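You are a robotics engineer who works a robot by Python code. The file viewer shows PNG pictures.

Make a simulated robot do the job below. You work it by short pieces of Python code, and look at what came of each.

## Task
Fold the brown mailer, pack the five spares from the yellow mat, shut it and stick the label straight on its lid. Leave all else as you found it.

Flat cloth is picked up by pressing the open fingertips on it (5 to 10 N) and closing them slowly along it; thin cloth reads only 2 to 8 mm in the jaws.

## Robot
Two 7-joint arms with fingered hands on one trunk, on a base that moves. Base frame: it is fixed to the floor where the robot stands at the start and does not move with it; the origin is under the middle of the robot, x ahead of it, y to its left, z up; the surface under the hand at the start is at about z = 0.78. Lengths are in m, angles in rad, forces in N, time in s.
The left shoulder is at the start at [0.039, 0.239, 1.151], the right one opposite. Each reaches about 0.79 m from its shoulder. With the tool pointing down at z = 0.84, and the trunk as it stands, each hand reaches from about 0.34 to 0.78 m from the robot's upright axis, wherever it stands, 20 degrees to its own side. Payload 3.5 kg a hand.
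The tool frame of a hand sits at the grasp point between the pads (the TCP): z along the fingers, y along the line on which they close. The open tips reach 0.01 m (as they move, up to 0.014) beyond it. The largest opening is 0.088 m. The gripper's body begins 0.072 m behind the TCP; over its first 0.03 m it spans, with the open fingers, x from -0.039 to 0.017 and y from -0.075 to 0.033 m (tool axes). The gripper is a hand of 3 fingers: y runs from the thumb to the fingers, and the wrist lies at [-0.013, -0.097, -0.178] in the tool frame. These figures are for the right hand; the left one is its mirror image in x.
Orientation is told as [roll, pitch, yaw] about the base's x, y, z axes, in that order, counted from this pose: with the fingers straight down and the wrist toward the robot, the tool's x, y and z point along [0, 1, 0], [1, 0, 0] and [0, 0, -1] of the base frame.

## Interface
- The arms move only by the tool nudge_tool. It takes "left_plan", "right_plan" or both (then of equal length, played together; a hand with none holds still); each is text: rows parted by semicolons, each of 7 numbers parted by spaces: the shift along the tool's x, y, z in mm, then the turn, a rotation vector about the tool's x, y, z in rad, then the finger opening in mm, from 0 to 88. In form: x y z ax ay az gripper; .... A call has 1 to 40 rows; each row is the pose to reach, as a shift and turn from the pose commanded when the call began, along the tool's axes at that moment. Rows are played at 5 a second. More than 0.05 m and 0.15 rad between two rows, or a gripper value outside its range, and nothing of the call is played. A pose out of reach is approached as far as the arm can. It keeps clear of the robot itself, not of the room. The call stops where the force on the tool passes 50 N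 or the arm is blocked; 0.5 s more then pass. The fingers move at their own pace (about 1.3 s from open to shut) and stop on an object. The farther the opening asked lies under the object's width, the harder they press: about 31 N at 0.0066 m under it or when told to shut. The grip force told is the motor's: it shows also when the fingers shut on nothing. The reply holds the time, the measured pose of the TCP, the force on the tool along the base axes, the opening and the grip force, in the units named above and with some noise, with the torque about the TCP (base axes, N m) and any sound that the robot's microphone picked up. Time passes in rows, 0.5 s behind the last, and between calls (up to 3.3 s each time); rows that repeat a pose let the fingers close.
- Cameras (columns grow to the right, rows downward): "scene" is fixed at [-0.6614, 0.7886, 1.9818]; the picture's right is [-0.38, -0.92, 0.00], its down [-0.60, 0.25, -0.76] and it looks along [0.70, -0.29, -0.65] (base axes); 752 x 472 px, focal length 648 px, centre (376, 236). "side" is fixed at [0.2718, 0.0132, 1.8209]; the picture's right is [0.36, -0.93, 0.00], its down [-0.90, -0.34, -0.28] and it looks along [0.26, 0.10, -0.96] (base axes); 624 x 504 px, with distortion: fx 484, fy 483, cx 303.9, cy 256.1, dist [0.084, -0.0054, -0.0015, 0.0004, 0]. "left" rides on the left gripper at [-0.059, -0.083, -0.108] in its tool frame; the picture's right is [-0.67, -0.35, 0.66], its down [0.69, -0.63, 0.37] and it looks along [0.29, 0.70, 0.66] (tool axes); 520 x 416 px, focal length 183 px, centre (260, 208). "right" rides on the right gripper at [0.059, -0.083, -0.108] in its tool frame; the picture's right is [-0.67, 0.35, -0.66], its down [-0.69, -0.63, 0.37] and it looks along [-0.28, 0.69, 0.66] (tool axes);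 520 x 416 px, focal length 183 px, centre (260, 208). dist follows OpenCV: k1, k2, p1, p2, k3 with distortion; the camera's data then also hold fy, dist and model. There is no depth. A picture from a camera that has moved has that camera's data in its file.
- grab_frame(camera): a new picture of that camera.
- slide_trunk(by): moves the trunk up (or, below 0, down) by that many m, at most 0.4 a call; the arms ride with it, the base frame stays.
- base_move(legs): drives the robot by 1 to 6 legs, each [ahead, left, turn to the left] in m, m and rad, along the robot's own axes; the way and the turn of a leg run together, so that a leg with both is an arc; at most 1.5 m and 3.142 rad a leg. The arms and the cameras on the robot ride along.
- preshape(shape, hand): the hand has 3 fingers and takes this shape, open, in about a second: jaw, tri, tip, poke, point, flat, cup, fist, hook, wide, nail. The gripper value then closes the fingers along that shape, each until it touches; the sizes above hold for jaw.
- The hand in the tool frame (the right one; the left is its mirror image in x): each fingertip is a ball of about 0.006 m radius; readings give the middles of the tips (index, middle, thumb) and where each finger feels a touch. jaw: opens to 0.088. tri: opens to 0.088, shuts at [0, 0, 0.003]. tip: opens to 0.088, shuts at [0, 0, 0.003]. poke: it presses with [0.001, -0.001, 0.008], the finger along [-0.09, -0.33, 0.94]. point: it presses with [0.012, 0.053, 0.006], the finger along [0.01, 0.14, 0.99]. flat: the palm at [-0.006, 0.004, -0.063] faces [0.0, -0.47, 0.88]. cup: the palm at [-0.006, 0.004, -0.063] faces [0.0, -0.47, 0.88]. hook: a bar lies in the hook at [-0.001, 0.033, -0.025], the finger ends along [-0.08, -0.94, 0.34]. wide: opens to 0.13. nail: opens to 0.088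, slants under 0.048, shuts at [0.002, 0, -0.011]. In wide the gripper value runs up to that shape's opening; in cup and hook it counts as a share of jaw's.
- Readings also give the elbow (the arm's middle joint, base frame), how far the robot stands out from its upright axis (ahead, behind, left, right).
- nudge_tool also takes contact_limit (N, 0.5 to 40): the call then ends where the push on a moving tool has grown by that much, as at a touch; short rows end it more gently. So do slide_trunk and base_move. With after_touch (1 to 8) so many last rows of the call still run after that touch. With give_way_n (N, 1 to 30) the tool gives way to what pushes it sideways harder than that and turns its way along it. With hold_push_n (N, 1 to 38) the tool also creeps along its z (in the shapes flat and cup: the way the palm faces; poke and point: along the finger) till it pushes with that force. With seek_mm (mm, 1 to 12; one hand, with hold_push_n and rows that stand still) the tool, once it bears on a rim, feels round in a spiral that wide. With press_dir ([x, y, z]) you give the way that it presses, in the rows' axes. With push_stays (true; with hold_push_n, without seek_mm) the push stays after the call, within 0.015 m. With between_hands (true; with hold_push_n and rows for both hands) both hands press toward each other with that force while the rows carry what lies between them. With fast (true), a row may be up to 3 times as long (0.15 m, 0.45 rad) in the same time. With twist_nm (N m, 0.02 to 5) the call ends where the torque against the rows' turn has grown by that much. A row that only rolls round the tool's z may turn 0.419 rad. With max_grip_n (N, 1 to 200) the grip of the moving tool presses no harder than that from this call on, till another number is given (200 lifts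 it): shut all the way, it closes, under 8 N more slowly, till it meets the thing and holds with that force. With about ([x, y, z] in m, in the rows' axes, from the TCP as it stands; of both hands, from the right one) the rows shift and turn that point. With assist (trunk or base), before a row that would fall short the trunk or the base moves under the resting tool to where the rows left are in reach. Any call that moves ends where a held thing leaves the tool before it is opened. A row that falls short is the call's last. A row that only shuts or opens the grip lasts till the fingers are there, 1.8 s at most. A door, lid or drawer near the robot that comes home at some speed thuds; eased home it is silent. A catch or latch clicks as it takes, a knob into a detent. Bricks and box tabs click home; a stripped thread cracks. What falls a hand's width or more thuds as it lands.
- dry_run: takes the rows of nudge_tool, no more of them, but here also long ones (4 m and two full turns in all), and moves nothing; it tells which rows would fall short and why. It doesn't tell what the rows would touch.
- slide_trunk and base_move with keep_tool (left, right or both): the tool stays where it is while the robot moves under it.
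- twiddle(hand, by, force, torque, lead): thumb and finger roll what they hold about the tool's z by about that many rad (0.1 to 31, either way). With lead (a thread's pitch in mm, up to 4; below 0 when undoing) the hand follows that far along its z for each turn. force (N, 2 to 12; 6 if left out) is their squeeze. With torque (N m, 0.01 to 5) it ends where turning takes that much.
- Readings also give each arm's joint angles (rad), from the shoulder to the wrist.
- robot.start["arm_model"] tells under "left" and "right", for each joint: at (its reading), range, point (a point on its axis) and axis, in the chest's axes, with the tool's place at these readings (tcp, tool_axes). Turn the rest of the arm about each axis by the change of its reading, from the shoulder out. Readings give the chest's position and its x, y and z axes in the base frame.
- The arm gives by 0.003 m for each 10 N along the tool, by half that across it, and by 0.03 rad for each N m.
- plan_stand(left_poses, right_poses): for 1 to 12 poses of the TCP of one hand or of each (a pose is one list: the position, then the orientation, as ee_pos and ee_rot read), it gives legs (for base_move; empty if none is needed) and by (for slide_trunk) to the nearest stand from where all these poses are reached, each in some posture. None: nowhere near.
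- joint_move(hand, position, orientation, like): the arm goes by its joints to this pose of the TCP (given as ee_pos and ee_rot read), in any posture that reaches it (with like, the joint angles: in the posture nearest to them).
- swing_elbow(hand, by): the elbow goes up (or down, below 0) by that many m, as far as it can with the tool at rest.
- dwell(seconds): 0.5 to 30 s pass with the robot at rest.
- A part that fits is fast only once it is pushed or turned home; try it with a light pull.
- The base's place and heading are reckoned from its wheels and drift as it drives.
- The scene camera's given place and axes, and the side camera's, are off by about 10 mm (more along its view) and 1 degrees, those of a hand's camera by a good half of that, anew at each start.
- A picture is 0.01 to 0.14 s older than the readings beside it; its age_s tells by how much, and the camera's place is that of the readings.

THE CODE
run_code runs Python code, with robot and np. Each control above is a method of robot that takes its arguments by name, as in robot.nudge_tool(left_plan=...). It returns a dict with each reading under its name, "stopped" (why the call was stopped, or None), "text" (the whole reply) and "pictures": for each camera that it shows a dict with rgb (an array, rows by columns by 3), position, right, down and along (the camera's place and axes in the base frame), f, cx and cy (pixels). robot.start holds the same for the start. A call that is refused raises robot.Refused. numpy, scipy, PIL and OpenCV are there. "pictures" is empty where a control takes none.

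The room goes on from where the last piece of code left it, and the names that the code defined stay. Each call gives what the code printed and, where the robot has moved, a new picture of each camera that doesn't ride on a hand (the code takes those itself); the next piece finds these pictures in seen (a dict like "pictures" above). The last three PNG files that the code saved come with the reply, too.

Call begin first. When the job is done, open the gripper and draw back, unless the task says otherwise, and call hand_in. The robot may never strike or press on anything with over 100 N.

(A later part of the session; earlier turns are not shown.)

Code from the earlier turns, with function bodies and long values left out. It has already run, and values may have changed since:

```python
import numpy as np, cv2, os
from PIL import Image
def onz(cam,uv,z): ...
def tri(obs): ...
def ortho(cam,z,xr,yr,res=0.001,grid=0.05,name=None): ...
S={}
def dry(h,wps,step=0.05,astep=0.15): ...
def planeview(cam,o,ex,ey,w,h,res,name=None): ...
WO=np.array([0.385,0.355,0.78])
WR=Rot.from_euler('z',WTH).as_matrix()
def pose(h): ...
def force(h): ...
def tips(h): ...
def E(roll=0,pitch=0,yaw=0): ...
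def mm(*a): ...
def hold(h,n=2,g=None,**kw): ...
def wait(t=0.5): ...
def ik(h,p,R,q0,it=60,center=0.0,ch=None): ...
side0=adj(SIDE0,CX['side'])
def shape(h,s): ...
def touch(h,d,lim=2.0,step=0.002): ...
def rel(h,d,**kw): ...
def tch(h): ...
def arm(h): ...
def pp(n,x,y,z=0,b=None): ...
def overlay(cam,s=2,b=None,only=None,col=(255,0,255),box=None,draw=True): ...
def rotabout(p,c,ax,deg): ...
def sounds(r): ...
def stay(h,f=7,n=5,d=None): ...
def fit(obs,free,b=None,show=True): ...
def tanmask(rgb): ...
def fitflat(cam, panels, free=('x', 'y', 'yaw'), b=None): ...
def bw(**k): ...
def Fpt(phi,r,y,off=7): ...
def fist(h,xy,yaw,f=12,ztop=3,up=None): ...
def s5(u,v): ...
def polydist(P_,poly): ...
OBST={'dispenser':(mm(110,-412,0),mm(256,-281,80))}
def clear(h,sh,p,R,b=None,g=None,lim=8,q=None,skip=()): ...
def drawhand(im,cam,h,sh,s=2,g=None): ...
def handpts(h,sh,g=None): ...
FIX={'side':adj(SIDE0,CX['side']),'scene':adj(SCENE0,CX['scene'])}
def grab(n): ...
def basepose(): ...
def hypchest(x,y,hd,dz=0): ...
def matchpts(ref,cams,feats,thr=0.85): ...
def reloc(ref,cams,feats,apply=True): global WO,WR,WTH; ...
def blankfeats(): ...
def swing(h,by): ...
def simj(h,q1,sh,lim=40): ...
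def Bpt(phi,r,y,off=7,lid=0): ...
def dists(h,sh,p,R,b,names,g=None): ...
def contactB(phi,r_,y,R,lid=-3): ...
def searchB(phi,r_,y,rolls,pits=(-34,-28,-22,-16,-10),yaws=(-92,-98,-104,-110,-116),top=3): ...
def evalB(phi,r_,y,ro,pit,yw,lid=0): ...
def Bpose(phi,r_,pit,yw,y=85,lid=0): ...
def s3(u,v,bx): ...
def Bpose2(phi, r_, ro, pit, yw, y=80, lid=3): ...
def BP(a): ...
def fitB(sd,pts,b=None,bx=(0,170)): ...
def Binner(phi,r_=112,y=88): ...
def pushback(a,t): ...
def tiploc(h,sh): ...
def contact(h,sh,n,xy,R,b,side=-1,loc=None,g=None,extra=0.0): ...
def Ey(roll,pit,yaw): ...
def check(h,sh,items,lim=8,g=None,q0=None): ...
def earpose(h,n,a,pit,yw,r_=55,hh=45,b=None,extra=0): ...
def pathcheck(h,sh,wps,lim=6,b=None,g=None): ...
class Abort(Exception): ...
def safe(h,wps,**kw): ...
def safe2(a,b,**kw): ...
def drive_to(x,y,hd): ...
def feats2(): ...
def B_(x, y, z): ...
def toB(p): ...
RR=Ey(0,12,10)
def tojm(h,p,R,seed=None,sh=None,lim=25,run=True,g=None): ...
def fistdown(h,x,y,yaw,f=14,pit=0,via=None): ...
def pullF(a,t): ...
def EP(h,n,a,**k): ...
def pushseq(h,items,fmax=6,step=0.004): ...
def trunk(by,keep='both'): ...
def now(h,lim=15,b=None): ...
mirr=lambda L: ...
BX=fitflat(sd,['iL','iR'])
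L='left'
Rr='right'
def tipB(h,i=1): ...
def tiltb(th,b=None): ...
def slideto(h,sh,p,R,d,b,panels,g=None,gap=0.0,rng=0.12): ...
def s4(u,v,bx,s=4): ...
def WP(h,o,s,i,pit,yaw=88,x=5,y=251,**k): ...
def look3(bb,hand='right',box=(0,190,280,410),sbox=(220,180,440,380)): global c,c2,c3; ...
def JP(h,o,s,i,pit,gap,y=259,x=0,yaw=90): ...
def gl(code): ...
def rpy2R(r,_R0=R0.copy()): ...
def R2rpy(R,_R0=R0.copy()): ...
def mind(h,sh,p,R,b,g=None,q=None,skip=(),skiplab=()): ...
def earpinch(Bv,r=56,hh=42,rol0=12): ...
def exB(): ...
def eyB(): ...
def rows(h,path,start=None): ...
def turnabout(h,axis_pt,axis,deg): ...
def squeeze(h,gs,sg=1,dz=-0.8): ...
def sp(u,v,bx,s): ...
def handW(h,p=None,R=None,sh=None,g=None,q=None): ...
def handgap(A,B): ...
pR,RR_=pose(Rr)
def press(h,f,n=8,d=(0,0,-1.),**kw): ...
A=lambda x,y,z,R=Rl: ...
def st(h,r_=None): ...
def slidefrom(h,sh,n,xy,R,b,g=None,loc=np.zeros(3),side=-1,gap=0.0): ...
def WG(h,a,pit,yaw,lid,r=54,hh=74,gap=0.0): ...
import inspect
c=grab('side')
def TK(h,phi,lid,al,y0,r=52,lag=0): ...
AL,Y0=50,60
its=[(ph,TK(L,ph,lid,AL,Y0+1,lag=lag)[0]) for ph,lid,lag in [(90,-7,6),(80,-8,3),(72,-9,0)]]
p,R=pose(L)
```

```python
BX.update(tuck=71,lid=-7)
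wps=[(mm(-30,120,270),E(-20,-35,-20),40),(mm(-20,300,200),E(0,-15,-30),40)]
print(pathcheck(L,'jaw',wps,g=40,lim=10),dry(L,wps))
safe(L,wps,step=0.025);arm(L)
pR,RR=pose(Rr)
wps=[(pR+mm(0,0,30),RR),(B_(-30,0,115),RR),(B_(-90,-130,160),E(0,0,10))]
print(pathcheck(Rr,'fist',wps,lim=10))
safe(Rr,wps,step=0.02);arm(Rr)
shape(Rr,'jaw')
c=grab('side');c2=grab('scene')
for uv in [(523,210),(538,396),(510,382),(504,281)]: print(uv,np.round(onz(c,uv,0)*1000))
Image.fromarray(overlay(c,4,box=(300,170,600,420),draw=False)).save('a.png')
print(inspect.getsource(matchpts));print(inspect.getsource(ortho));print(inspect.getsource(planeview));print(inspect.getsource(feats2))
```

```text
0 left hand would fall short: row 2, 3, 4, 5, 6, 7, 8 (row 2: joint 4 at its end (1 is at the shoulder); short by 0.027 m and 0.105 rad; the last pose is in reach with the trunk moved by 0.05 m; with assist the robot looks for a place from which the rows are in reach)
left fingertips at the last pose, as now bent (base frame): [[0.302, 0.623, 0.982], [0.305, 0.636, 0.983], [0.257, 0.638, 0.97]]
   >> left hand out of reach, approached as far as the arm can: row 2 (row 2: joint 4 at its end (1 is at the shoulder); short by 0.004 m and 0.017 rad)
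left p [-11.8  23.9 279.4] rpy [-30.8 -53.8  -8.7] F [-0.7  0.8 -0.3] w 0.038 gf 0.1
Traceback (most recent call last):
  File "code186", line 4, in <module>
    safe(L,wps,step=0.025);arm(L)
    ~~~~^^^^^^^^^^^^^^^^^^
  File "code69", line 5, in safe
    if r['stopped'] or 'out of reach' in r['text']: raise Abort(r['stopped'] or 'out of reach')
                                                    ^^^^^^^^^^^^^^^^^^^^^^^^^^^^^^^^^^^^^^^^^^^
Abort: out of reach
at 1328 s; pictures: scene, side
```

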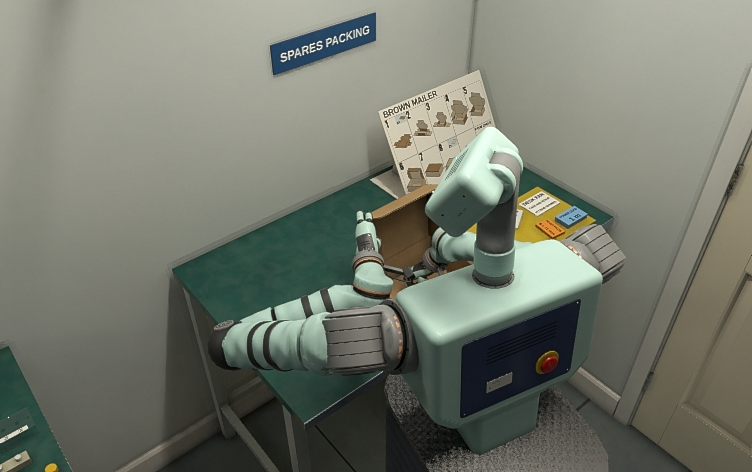

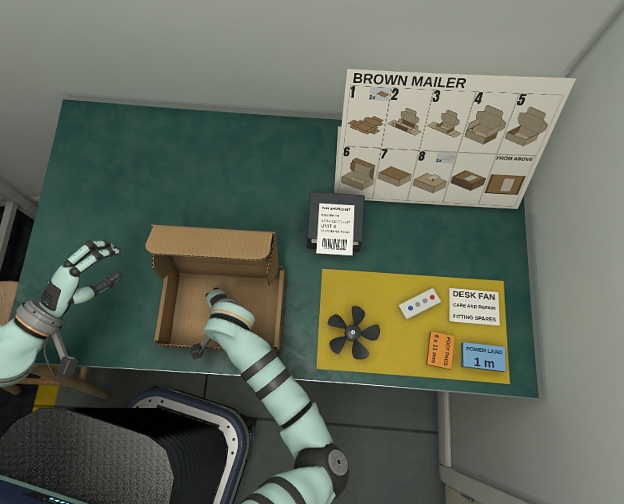

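```python
wps=[(mm(30,70,265),E(-20,-40,-25),40),(mm(60,150,230),E(-10,-25,-45),40),(mm(30,270,170),E(0,-10,-50),40)]
print(pathcheck(L,'jaw',wps,g=40,lim=10));t=dry(L,wps);print(t)
assert 'every row' in t
safe(L,wps,step=0.025);arm(L)
pR,RR=pose(Rr)
wps=[(pR+mm(0,0,30),RR),(B_(-30,0,115),RR),(B_(-70,-130,150),E(0,0,20))]
print(pathcheck(Rr,'fist',wps,lim=10));t=dry(Rr,wps);print(t)
assert 'every row' in t
safe(Rr,wps,step=0.02);arm(Rr)
shape(Rr,'jaw')
c=grab('side');c2=grab('scene')
for uv in [(523,210),(538,396),(510,382),(504,281)]: print(uv,np.round(onz(c,uv,0)*1000))
Image.fromarray(overlay(c,4,box=(300,170,600,420),draw=False)).save('a.png')
```

```text
0
every row is in reach
left fingertips at the last pose, as now bent (base frame): [[0.355, 0.602, 0.949], [0.363, 0.614, 0.95], [0.314, 0.634, 0.941]]
left p [ 30.8 270.5 168.4] rpy [ -0.2 -10.2 -50.2] F [-0.   0.2 -0.5] w 0.038 gf 0.0
left q [0.618, 1.784, -0.82, 2.29, 1.347, -0.422, 0.459] elbow [-207.  581.  442.] wrist [-43. 374. 330.]
  ! [ -34. -113.    5.] thumb2~base:9
1
every row is in reach
right fingertips at the last pose, as now bent (base frame): [[0.356, 0.086, 0.974], [0.362, 0.075, 0.973], [0.365, 0.106, 0.942]]
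right p [-100.2 -248.9  146.2] rpy [-0.2  0.9 20.1] F [-1.  -0.2 -0.7] w 0.0804 gf 0.1
right q [0.351, 1.21, -0.265, 2.288, 1.485, -1.377, 0.698] elbow [-430. -442.  278.] wrist [-187. -296.  327.]
(523, 210) [ 251. -774.    0.]
(538, 396) [-160. -776.    0.]
(510, 382) [-137. -723.    0.]
(504, 281) [  79. -724.    0.]
at 1337 s; pictures: scene, side, a.png
```

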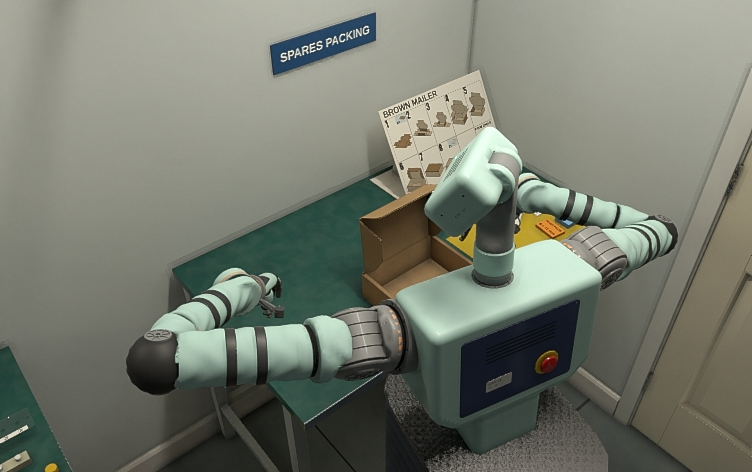

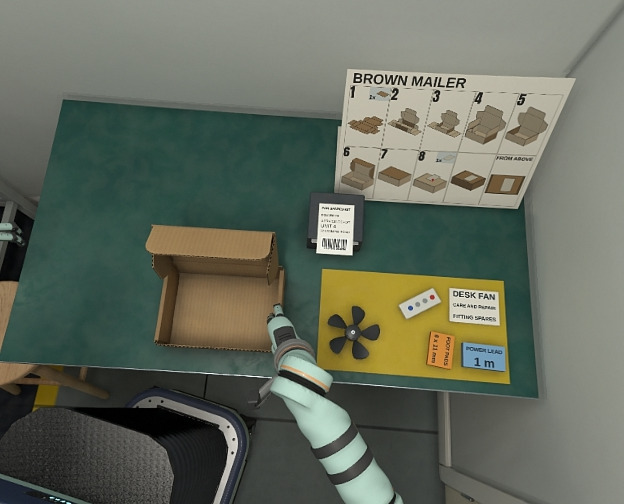

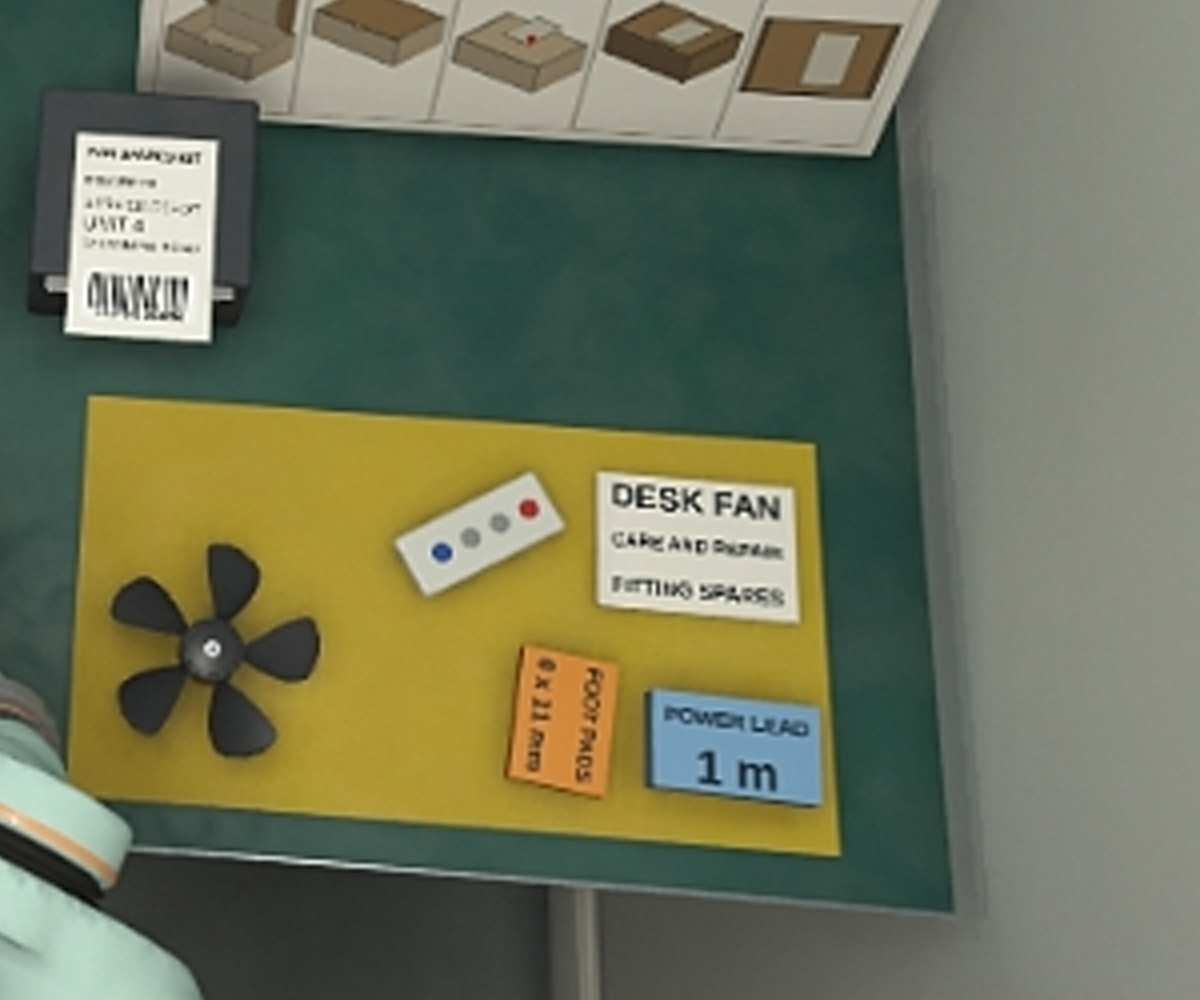

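```python
swing(L,-0.12)
b0,a0=basepose();print(b0,a0)
drive_to(b0[0]*1000,b0[1]*1000,-5)
drive_to(-455,-140,-5)
arm(Rr);arm(L)
c=grab('side');c3=grab('right');Image.fromarray(overlay(c3,2)).save('c.png')
```

```text
left q [0.086, 1.375, -0.052, 2.258, 1.536, -0.937, 0.347] elbow [-231.  588.  318.] wrist [-41. 373. 328.]
[-0.435  0.09 ] -13.555021414709126
(array([-0.4361,  0.0926]), np.float64(-4.846062928720612)) None
left p [ -0.1 338.1 168.2] rpy [ -0.1 -10.2 -41.3] F [-0.5  0.1  0.2] w 0.038 gf 0.0
right p [ -51.8 -195.   147.1] rpy [-0.2  1.  29. ] F [ 1.1  0.3 -0.3] w 0.0875 gf 0.2
(array([-0.4538, -0.1372]), np.float64(-4.903358708233695)) None
left p [-20.6 111.2 168.3] rpy [ -0.1 -10.2 -41.4] F [-0.5  0.4  0.1] w 0.038 gf 0.1
right p [ -71.6 -421.2  145.4] rpy [-0.2  1.  28.9] F [-0.1 -0.2  0.1] w 0.0875 gf 0.0
right q [0.351, 1.204, -0.255, 2.292, 1.494, -1.393, 0.702] elbow [-368. -661.  274.] wrist [-151. -480.  326.]
left q [0.087, 1.377, -0.054, 2.258, 1.534, -0.935, 0.349] elbow [-329.  386.  319.] wrist [-109.  202.  328.]
at 1347 s; pictures: scene, side, c.png
```

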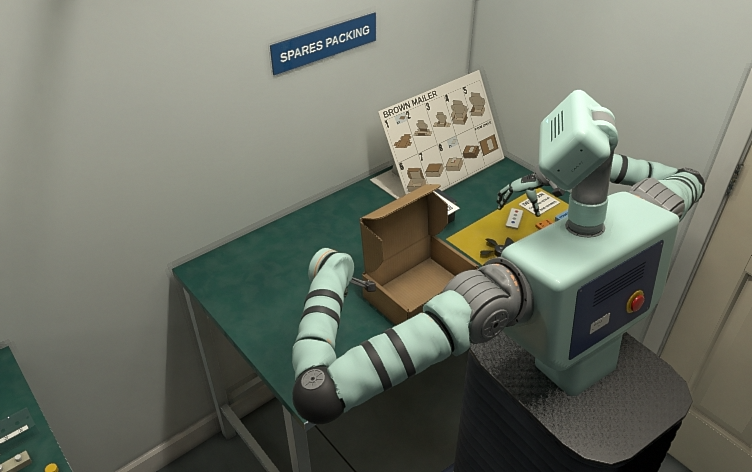

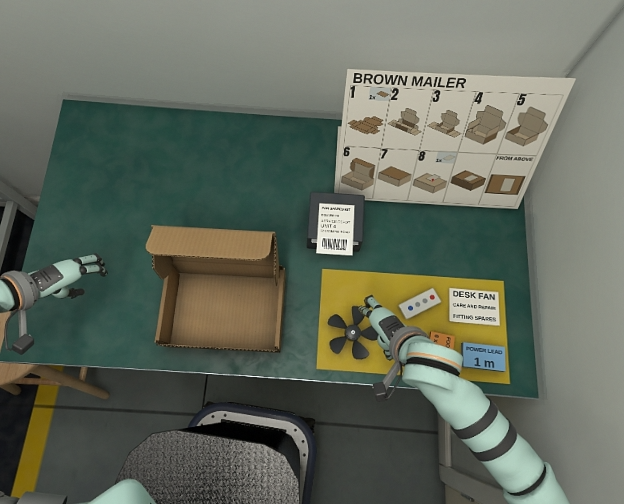

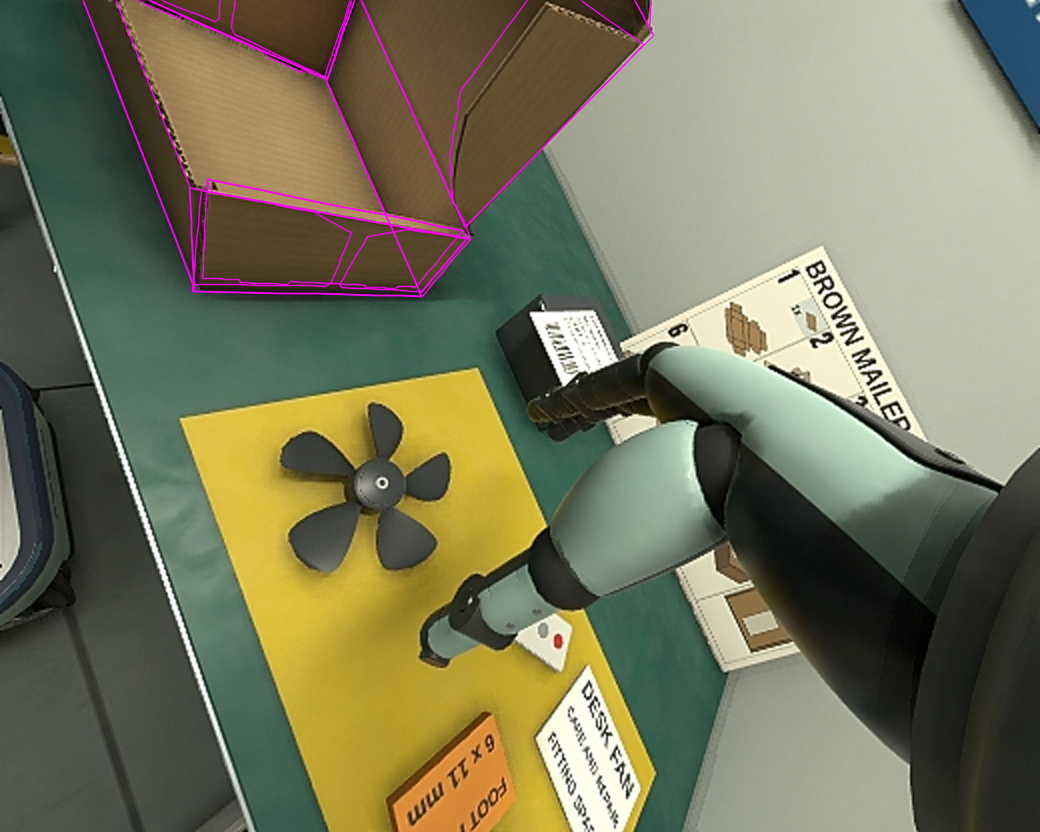

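```python
views=[c3]
for i,(p,R) in enumerate([(mm(-30,-520,110),E(0,-15,0)),(mm(-20,-590,95),E(0,-35,-25)),(mm(-20,-560,85),E(0,-45,-65)),(mm(30,-450,85),E(0,-45,-40))]):
    wps=[(p,R,10)];n=pathcheck(Rr,'jaw',wps,g=40,lim=15);t=dry(Rr,wps)
    if n or 'every row' not in t: print(i,t);continue
    safe(Rr,wps,step=0.025);arm(Rr);wait(0.5);views.append(grab('right'))
Image.fromarray(np.vstack([np.hstack([overlay(v,1.5 and 2,draw=False) for v in views[1:3]])])).save('a.png')
Image.fromarray(np.hstack([overlay(v,2,draw=False) for v in views[3:5]])).save('b.png')
```

```text
right p [ -30.9 -520.6  110.5] rpy [  0.2 -15.2   0.1] F [-0.7  0.6  0.5] w 0.0126 gf 0.1
right q [0.019, 0.983, -0.014, 2.176, 0.908, -1.136, 0.827] elbow [-439. -633.  209.] wrist [-173. -537.  257.]
right p [ -20.2 -591.3   95.7] rpy [ -0.2 -34.8 -25. ] F [-0.4  0.  -0.4] w 0.0098 gf 0.1
right q [-0.075, 0.543, 0.098, 2.101, 0.11, -0.949, 0.977] elbow [-470. -538.  123.] wrist [-190. -527.  187.]
  ! [ -20. -560.   85.] thumb2~items:14
2 every row is in reach
right fingertips at the last pose, as now bent (base frame): [[0.54, -0.192, 0.87], [0.529, -0.202, 0.87], [0.525, -0.184, 0.854]]
right p [  31.6 -451.2   82.3] rpy [  0.1 -44.8 -40. ] F [0.1 0.2 0.7] w 0.0098 gf 0.0
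right q [0.147, 0.141, -0.297, 1.913, -0.724, -1.276, 1.484] elbow [-396. -416.   81.] wrist [-127. -337.  143.]
at 1355 s; pictures: scene, side, b.png
```

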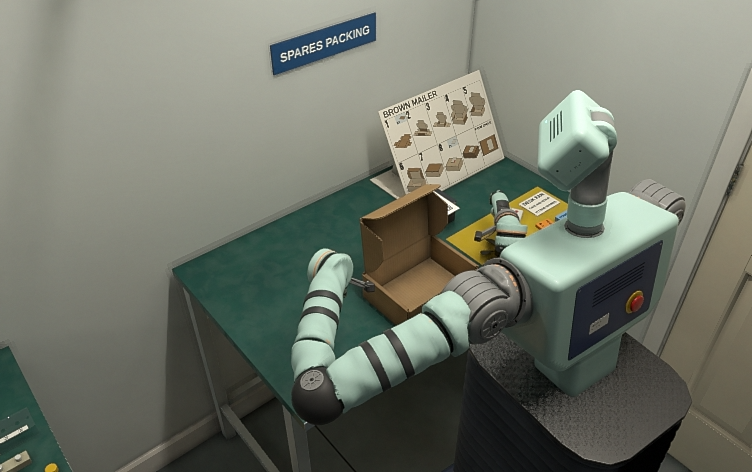

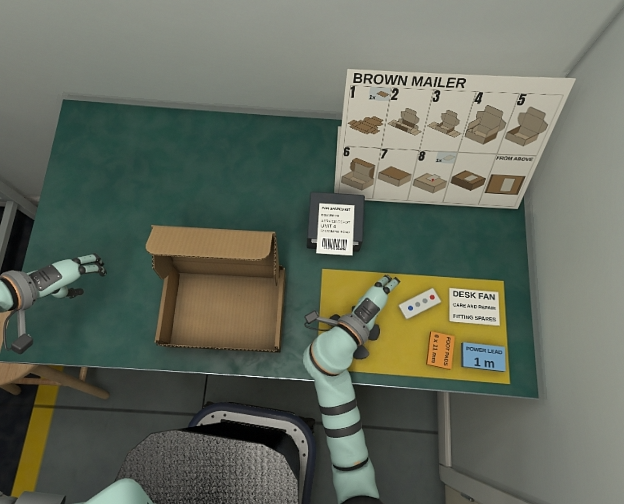

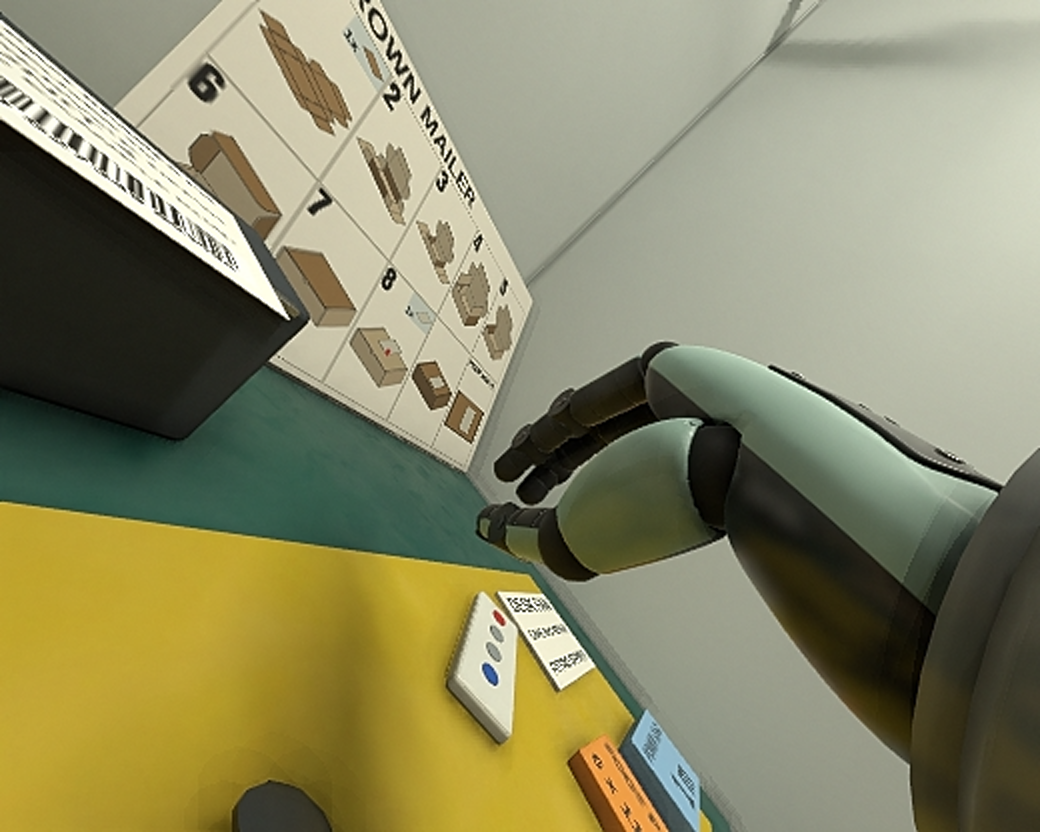

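```python
Image.fromarray(overlay(views[1],2,draw=False)).save('a.png');Image.fromarray(overlay(views[2],2,draw=False)).save('b.png')
print(len(views))
MATF=[mm(80,-322,1),mm(-139,-322,1),mm(79,-724,1),mm(-137,-723,1)]
A,B=matchpts(side0,views,MATF);print(np.round((A-B)*1000,1),np.round(B*1000))
```

```text
4
[[1.  3. ]
 [2.  3. ]
 [0.  2.5]
 [0.5 4.5]
 [1.5 3. ]
 [2.5 1.5]] [[  80. -322.]
 [  80. -322.]
 [  79. -724.]
 [  79. -724.]
 [  79. -724.]
 [  79. -724.]]
at 1355 s; pictures: a.png, b.png
```

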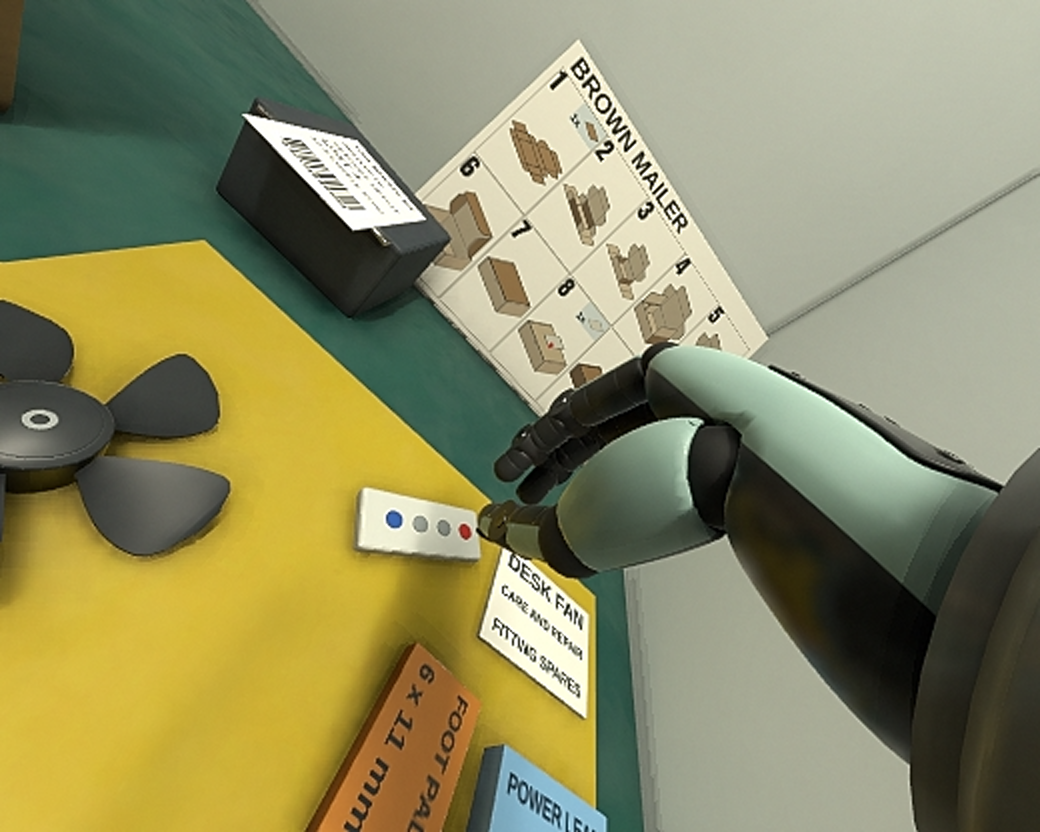

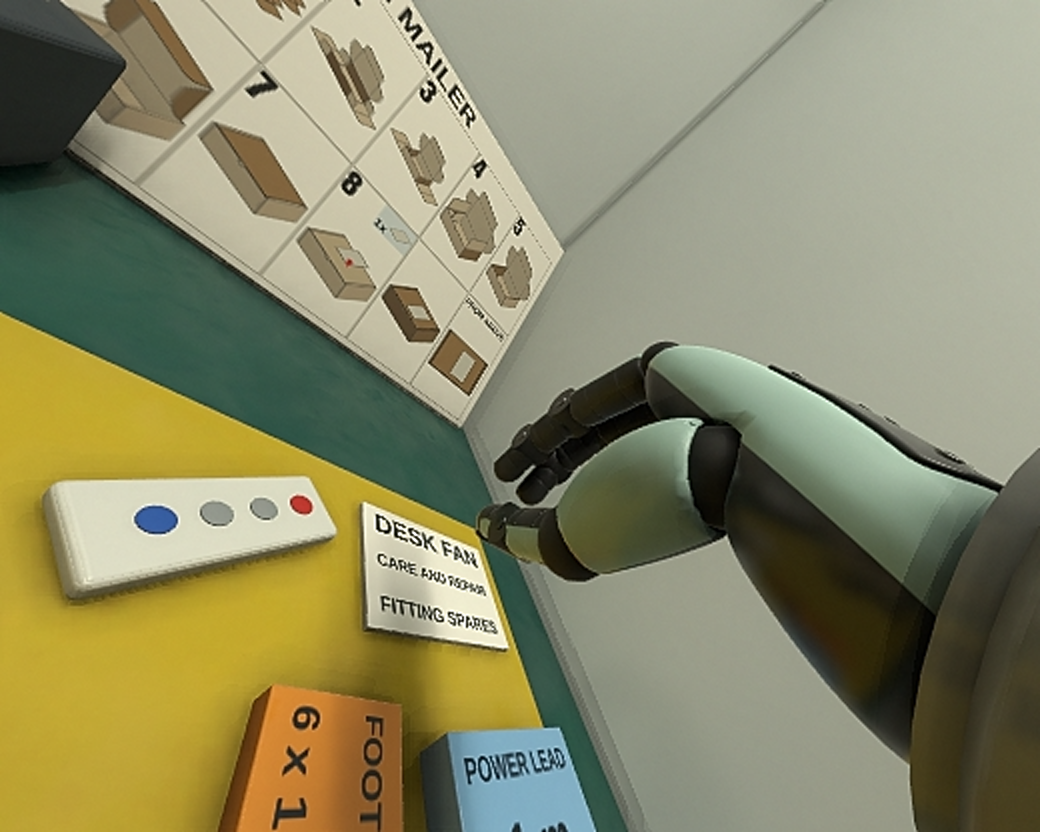

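```python
sh_=mm(1.2,3.0,0);WO=WO+WR@sh_
for v in views: v['position']=v['position']-sh_
cs=dict(FIX['side']);s4=lambda u,v:sp(u,v,(300,170),4);h2=lambda u,v:sp(u,v,(0,0),2)
def T(name,obs):
    p,res=tri(obs);print(name,np.round(p*1000,1),[list(r) for r in res] if max(np.abs(np.array(res)).ravel())>1 else '');return p
pl=[T('plate',[(cs,s4(*a)),(views[2],h2(*b))]) for a,b in [((394,541),(52,480)),((532,473),(308,476)),((565,526),(337,533)),((428,597),(80,587))]]
bk=[T('book',[(cs,s4(597,472)),(views[2],h2(364,502)),(views[3],h2(498,592))]),T('book',[(cs,s4(798,622)),(views[2],h2(507,649)),(views[1],h2(586,716))]),T('book',[(cs,s4(598,604)),(views[2],h2(367,627)),(views[1],h2(480,637))])]
og=[T('orange',[(cs,s4(524,646)),(views[2],h2(272,686)),(views[1],h2(417,643))]),T('orange',[(cs,s4(620,660)),(views[2],h2(401,705)),(views[1],h2(481,707))])]
bl=[T('blue',[(cs,s4(652,689)),(views[2],h2(447,733)),(views[1],h2(502,745))]),T('blue',[(cs,s4(819,705)),(views[2],h2(559,728))])]
hub=T('hub',[(cs,s4(212,648)),(views[1],h2(40,419)),(views[0],h2(382,483))])
Image.fromarray(overlay(views[2],6,draw=False,box=(10,220,280,345))).save('a.png')
Image.fromarray(overlay(views[1],6,draw=False,box=(0,140,130,290))).save('b.png')
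```

```text
Traceback (most recent call last):
  File "code191", line 6, in <module>
    pl=[T('plate',[(cs,s4(*a)),(views[2],h2(*b))]) for a,b in [((394,541),(52,480)),((532,473),(308,476)),((565,526),(337,533)),((428,597),(80,587))]]
                       ~~^^^^
  File "code191", line 3, in <lambda>
    cs=dict(FIX['side']);s4=lambda u,v:sp(u,v,(300,170),4);h2=lambda u,v:sp(u,v,(0,0),2)
                                       ~~^^^^^^^^^^^^^^^^^
  File "code129", line 1, in sp
    def sp(u,v,bx,s): return s4(u,v,bx,s)
                             ~~^^^^^^^^^^
TypeError: <lambda>() takes 2 positional arguments but 4 were given
at 1355 s; pictures: none, as the robot has not moved
```

```python
def sp(u,v,bx,s): return ((u+0.5)/s-0.5+bx[0],(v+0.5)/s-0.5+bx[1])
s4=sp
u4=lambda u,v:sp(u,v,(300,170),4);h2=lambda u,v:sp(u,v,(0,0),2)
pl=[T('plate',[(cs,u4(*a)),(views[2],h2(*b))]) for a,b in [((394,541),(52,480)),((532,473),(308,476)),((565,526),(337,533)),((428,597),(80,587))]]
bk=[T('book',[(cs,u4(597,472)),(views[2],h2(364,502)),(views[3],h2(498,592))]),T('book',[(cs,u4(798,622)),(views[2],h2(507,649)),(views[1],h2(586,716))]),T('book',[(cs,u4(598,604)),(views[2],h2(367,627)),(views[1],h2(480,637))])]
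og=[T('orange',[(cs,u4(524,646)),(views[2],h2(272,686)),(views[1],h2(417,643))]),T('orange',[(cs,u4(620,660)),(views[2],h2(401,705)),(views[1],h2(481,707))])]
bl=[T('blue',[(cs,u4(652,689)),(views[2],h2(447,733)),(views[1],h2(502,745))]),T('blue',[(cs,u4(819,705)),(views[2],h2(559,728))])]
hub=T('hub',[(cs,u4(212,648)),(views[1],h2(40,419)),(views[0],h2(382,483))])
Image.fromarray(overlay(views[2],5,draw=False,box=(10,220,280,345))).save('a.png')
Image.fromarray(overlay(views[1],6,draw=False,box=(0,140,130,290))).save('b.png')
```

```text
plate [   7.  -492.2   10.7] [[np.float64(0.4), np.float64(-0.1)], [np.float64(-2.5), np.float64(-0.1)]]
plate [  49.4 -566.1   11.6] 
plate [  21.3 -583.7   10.2] 
plate [ -22.5 -510.1   10.6] [[np.float64(0.2), np.float64(-0.0)], [np.float64(-1.2), np.float64(0.0)]]
book [  53.6 -603.2    6.1] 
book [ -20.2 -705.8    4.3] 
book [ -19.6 -601.5    5.8] 
orange [ -46.  -560.1   13. ] [[np.float64(0.2), np.float64(0.2)], [np.float64(-1.9), np.float64(-0.2)], [np.float64(0.7), np.float64(0.1)]]
orange [ -50.6 -611.5    9.4] [[np.float64(0.4), np.float64(0.9)], [np.float64(-1.9), np.float64(0.2)], [np.float64(1.1), np.float64(-1.7)]]
blue [ -64.4 -623.9   17.9] [[np.float64(-0.1), np.float64(0.1)], [np.float64(-1.8), np.float64(0.8)], [np.float64(1.6), np.float64(0.1)]]
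blue [ -66.4 -709.1   17.9] 
hub [ -59.6 -394.4   21.1]
at 1355 s; pictures: a.png, b.png
```

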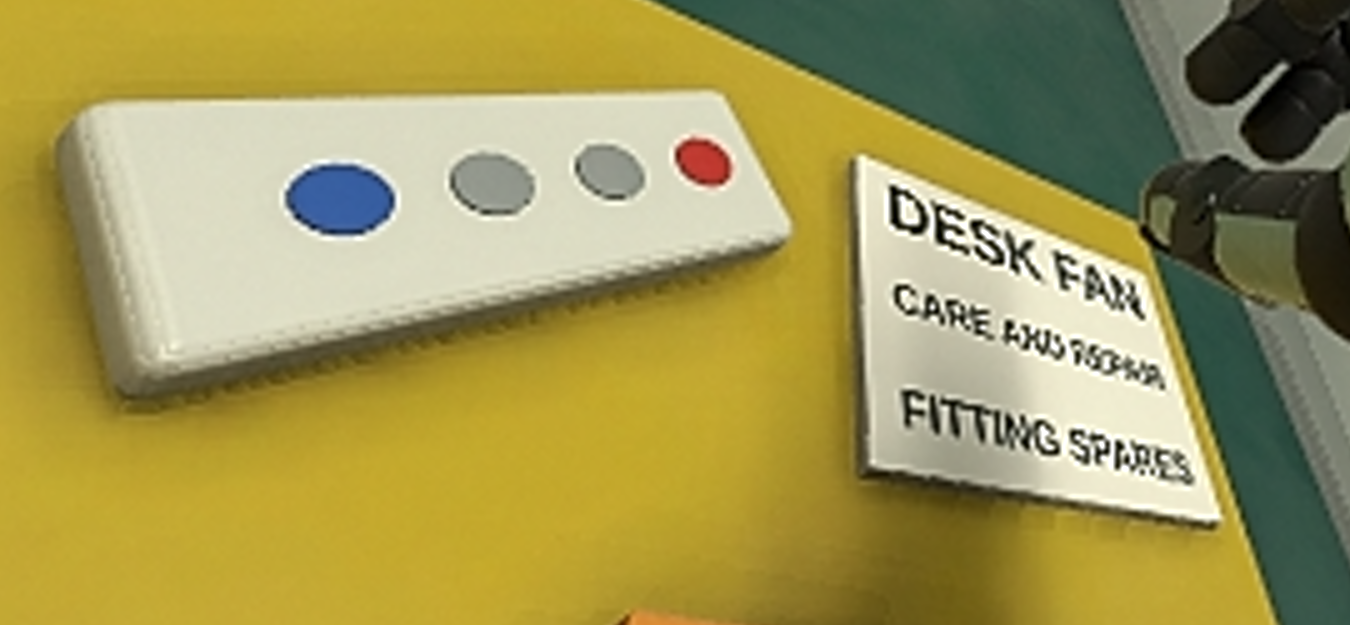

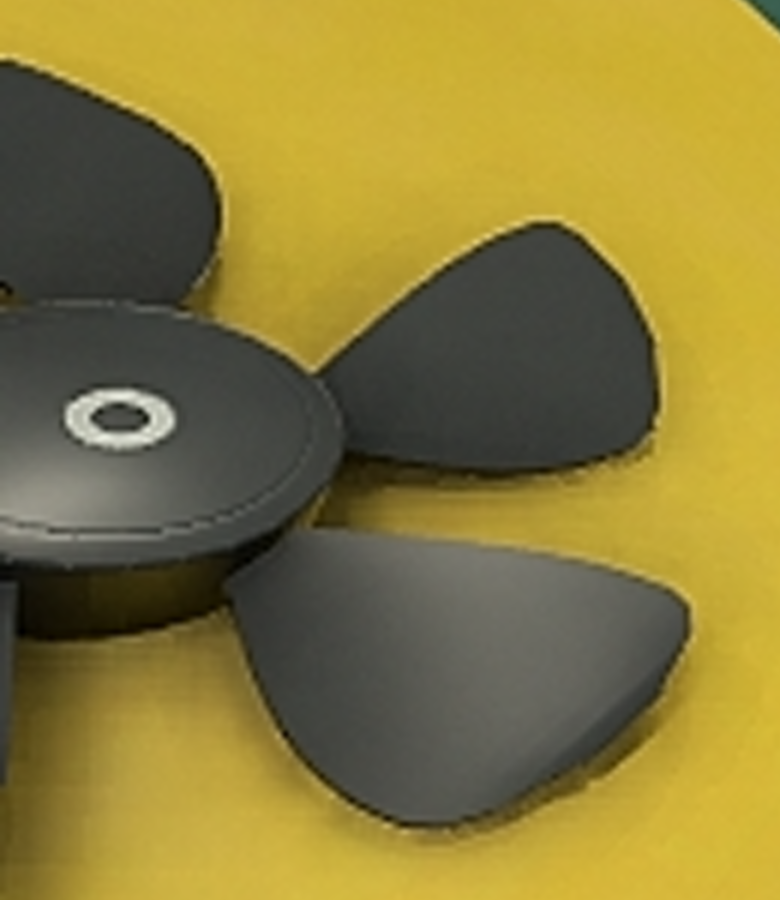

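```python
BK=mm(16.5,-654.5,0);Rk=E(0,0,-0.7)
wps=[(mm(10,-500,110),E(0,-20,-15),60),(BK+mm(0,0,70),Rk,84)]
print(pathcheck(Rr,'jaw',wps,g=84,lim=10));t=dry(Rr,wps);print(t);assert 'every row' in t
safe(Rr,wps,step=0.025);arm(Rr)
def tl(h): return np.round((tips(h)-pose(h)[0])@pose(h)[1]*1000,1)
for g in (72,76,84):
    hold(Rr,4,g);print(g,S['right_gripper_width'],tl(Rr).tolist())
q=S['right_joint angles']
for tag,x,y,z,yaw,g in [('book',8,-36,13,0,84),('book hi',0,-36,105,0,84),('rotor',8,-36,24,0,50),('blue',-15,55,18,90,66),('blue hi',-22,55,105,90,56),('blue hi2',-22,52,105,78,56),('orange',5,55,34,0,84),('remote',-15,55,44,90,46)]:
    p,R=B_(x,y,z),Ey(0,0,yaw);qq,e,pts=ik(Rr,p,R,q,center=0.2);print(tag,np.round(qq,2),round(e,3),clear(Rr,'jaw',p,R,BX,g=g,q=qq,lim=20,skip=('base',)))
c3=grab('right');Image.fromarray(overlay(c3,2,draw=False)).save('c.png')
```

```text
! [  28. -460.   86.] thumb2~fan:7
1
every row is in reach
right fingertips at the last pose, as now bent (base frame): [[0.599, -0.256, 0.85], [0.603, -0.27, 0.85], [0.579, -0.268, 0.85]]
right p [  15.8 -653.    71. ] rpy [ 0.2 -0.2 -0.7] F [-0.1 -1.  -0.2] w 0.0838 gf 0.1
right q [0.312, 0.895, 0.099, 1.545, 1.312, -1.367, 0.318] elbow [-364. -623.  201.] wrist [ -84. -667.  249.]
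72 0.0707 [[4.8, 41.2, 3.2], [-9.0, 41.6, 3.7], [0.0, -40.8, 4.1]]
76 0.0764 [[5.1, 44.8, 2.7], [-10.4, 45.1, 2.7], [0.1, -44.9, 3.0]]
84 0.0828 [[5.0, 48.4, 2.8], [-9.3, 47.0, 3.0], [0.5, -47.9, 2.1]]
book [ 0.58  0.13 -0.83  1.77  0.51 -1.89  1.52] 0.0 middle2~table:4 index2~table:5 thumb2~table:6 middle0~B:14 middle1~B:14 middle2~B:16 middle1~table:19 index1~B:20 index2~B:20
book hi [ 0.68  0.08 -0.74  1.95  0.81 -2.33  1.7 ] 0.0 
rotor [ 0.59  0.13 -0.83  1.79  0.55 -1.93  1.54] 0.0 index2~table:16 middle2~table:16 thumb2~table:16
blue [ 0.96  0.22 -0.99  1.43  1.49 -1.29 -0.19] 0.0 middle0~iL:4 middle1~iL:4 middle0~eFL:8 middle1~eFL:8 middle2~iL:8 index2~table:10 middle2~table:10 thumb2~table:10 middle0~eBL:11 middle0~oL:11 middle1~eBL:11 middle1~oL:11 index0~iL:12 index1~iL:12 index2~iL:12 middle2~eFL:12 middle2~eBL:14 forearm~wR:15 index0~eFL:15 index1~eFL:15 middle2~oL:15 wrist~wR:15 index2~eFL:16 middle0~sL:16 index0~oL:19 index0~sL:19 index1~oL:19 index2~oL:19
blue hi [ 1.11  0.3  -0.98  1.62  1.62 -1.41  0.05] 0.0 wrist~tuck:0 forearm~tuck:10
blue hi2 [ 1.08  0.33 -0.99  1.71  1.45 -1.39  0.32] 0.0 
orange [ 0.82 -0.03 -1.    1.56  0.64 -1.98  1.8 ] 0.0 middle0~B:18 middle1~B:18 middle2~B:19
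remote [ 1.    0.24 -0.98  1.49  1.53 -1.33 -0.12] 0.0 middle0~iL:11 middle1~iL:11 middle0~sL:12 middle1~sL:12 wrist~tuck:13 middle0~eFL:16 middle1~eFL:16 middle2~iL:16 forearm~wR:17 index0~iL:17 index1~iL:17 wrist~wR:17 index0~sL:18 index1~sL:18 middle0~oL:18 middle1~oL:18 middle0~eBL:19 middle1~eBL:19 index2~iL:20
at 1362 s; pictures: scene, side, c.png
```

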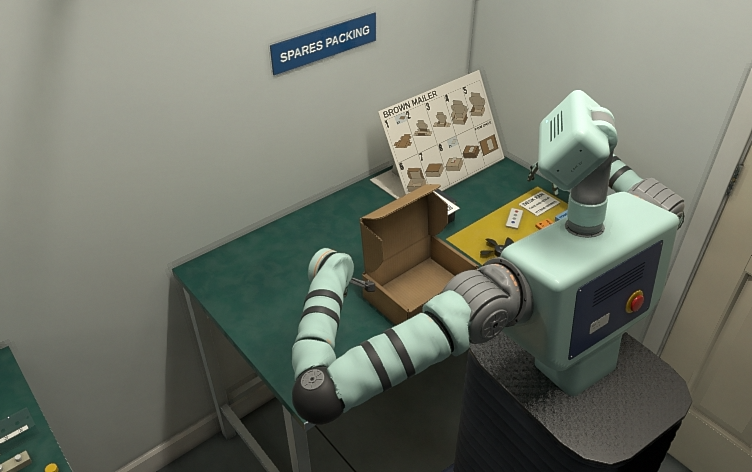

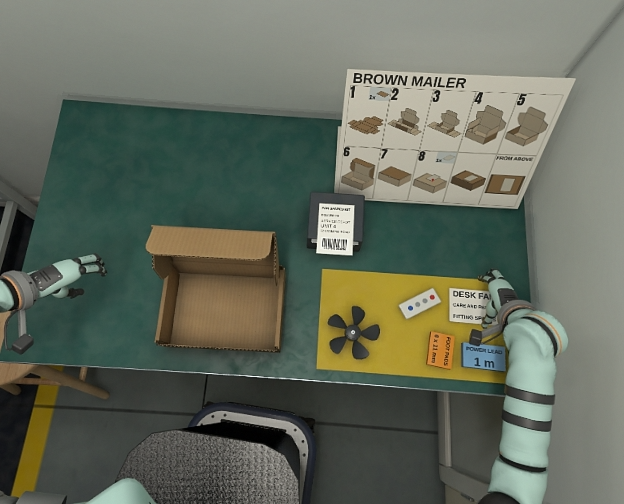

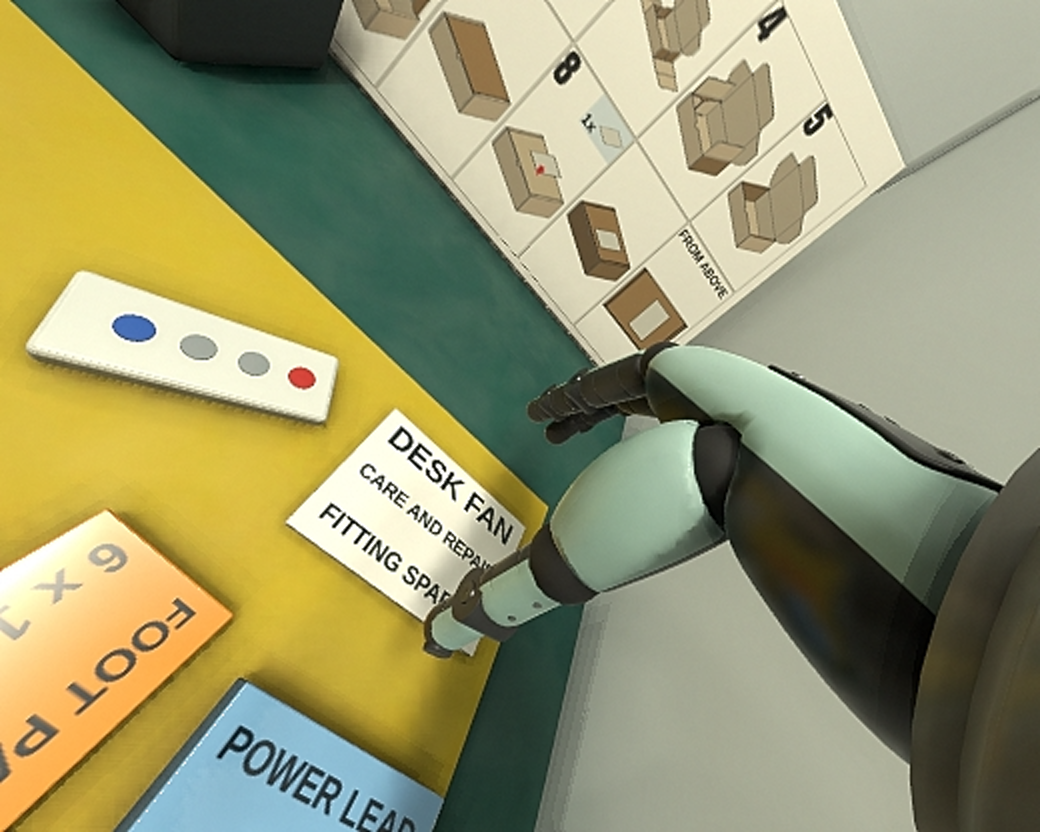

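```python
OBST['fan']=(mm(-118,-452,0),mm(-2,-336,24));OBST['items']=(mm(-122,-712,0),mm(-44,-556,20))
for uv in [(395,409),(287,523),(473,656)]: print(np.round(onz(c3,h2(*uv),0.005)*1000,1))
safe(Rr,[(BK+mm(0,0,22),Rk,88)],step=0.012);wait(0.5)
r=touch(Rr,mm(0,0,-18),2,0.001);print(r['stopped'],np.round(force(Rr),1),np.round(tips(Rr)*1000,1),tch(Rr))
c3=grab('right');Image.fromarray(overlay(c3,4,draw=False,box=(130,130,390,380))).save('c.png')
```

```text
[  54.8 -603.7    5. ]
[ -18.3 -603.3    5. ]
[ -19.7 -707.4    5. ]
right p [  16.3 -655.1   24. ] rpy [-0.2  0.2 -0.5] F [-1.1  0.   0.2] w 0.0819 gf 0.0
stopped in row 15 (right hand): the force on the tool changed by as much as was asked; the commanded pose now lies on the row's line, as far along as the tool got [-0.5 -0.9  1.1] [[  64.9 -651.4    9.7]
 [  65.4 -665.4    8.9]
 [ -34.9 -655.3   11.3]] [None, [-0.0065, 0.0532, 0.0104], None]
at 1368 s; pictures: scene, side, c.png
```

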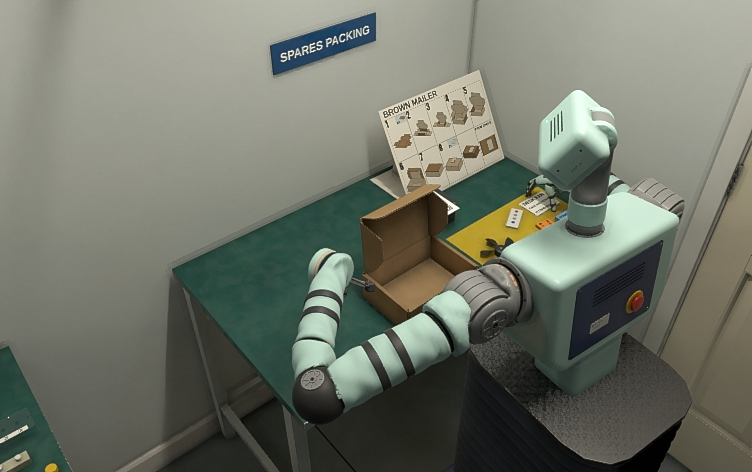

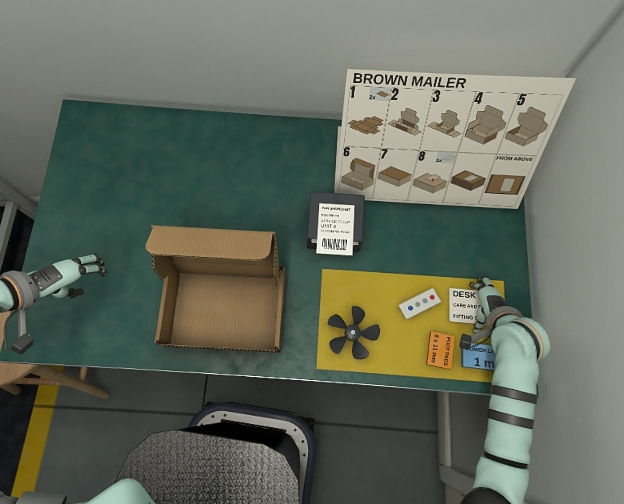

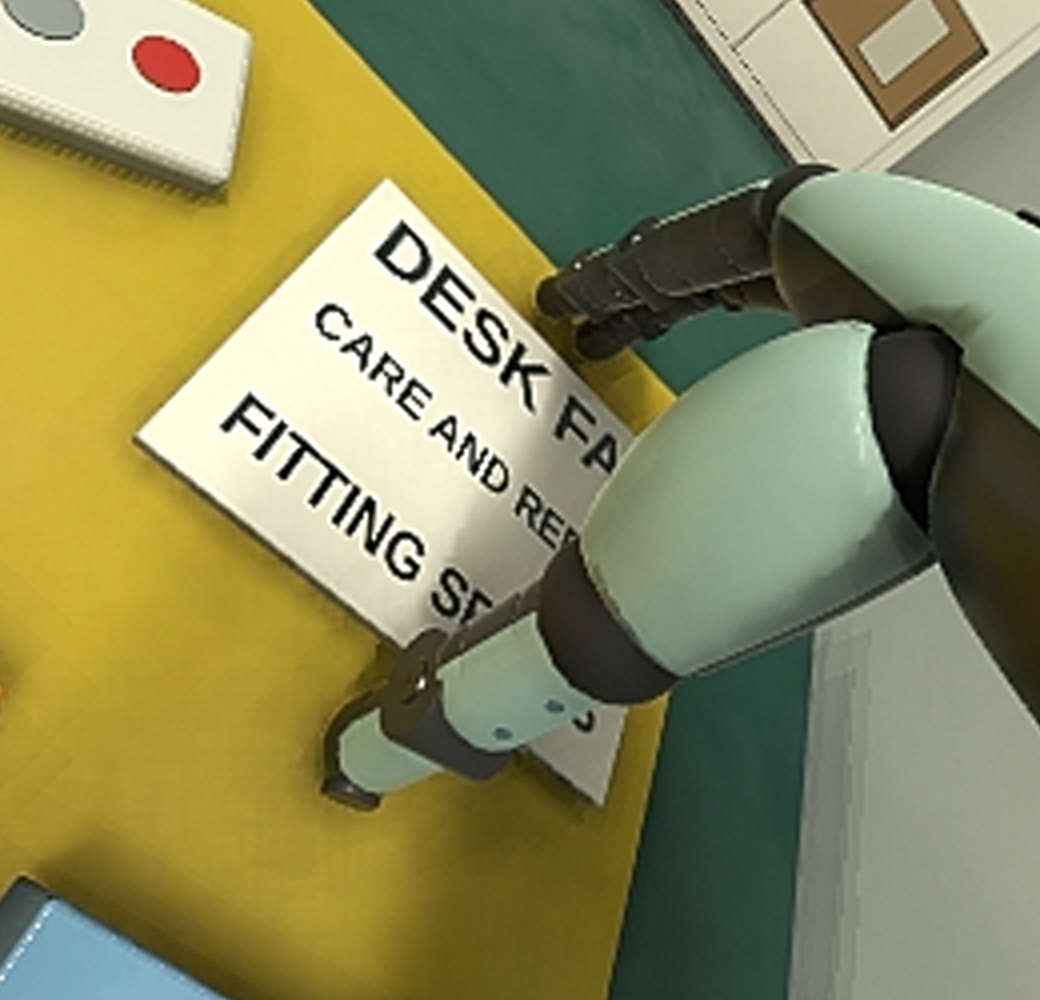

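```python
r=press(Rr,3,3);print(np.round(force(Rr),1),np.round(tips(Rr)*1000,1).tolist())
r=hold(Rr,8,60,hold_push_n=3,max_grip_n=9);print(r['stopped'],np.round(force(Rr),1),S['right_gripper_width'],S['right_grasp_force'],np.round(tips(Rr)*1000,1).tolist(),tch(Rr))
r=rel(Rr,mm(0,0,16),step=0.003);print(tch(Rr),tl(Rr).tolist())
c3=grab('right');Image.fromarray(overlay(c3,4,draw=False,box=(130,130,390,380))).save('c.png')
```

```text
[-0.1 -0.1  3.4] [[64.4, -651.4, 9.5], [64.9, -665.4, 8.7], [-35.4, -655.4, 10.9]]
None [0.5 0.2 4.5] 0.0706 5.1 [[55.1, -651.4, 8.1], [58.3, -665.5, 10.4], [-23.2, -655.5, 10.0]] [[0.0051, 0.0372, 0.0066], None, [-0.0008, -0.036, 0.008]]
   >> stopped in row 4 (right hand): the held thing left the tool; the commanded pose is now the measured one
right p [  16.8 -656.1   18.1] rpy [-0.1  0.1 -0.5] F [0.3 1.2 0.2] w 0.0586 gf 0.1
STOPPED stopped in row 4 (right hand): the held thing left the tool; the commanded pose is now the measured one
None [[4.9, 37.1, 3.3], [-9.1, 36.0, 2.7], [-0.6, -36.3, 1.7]]
at 1372 s; pictures: scene, side, c.png
```

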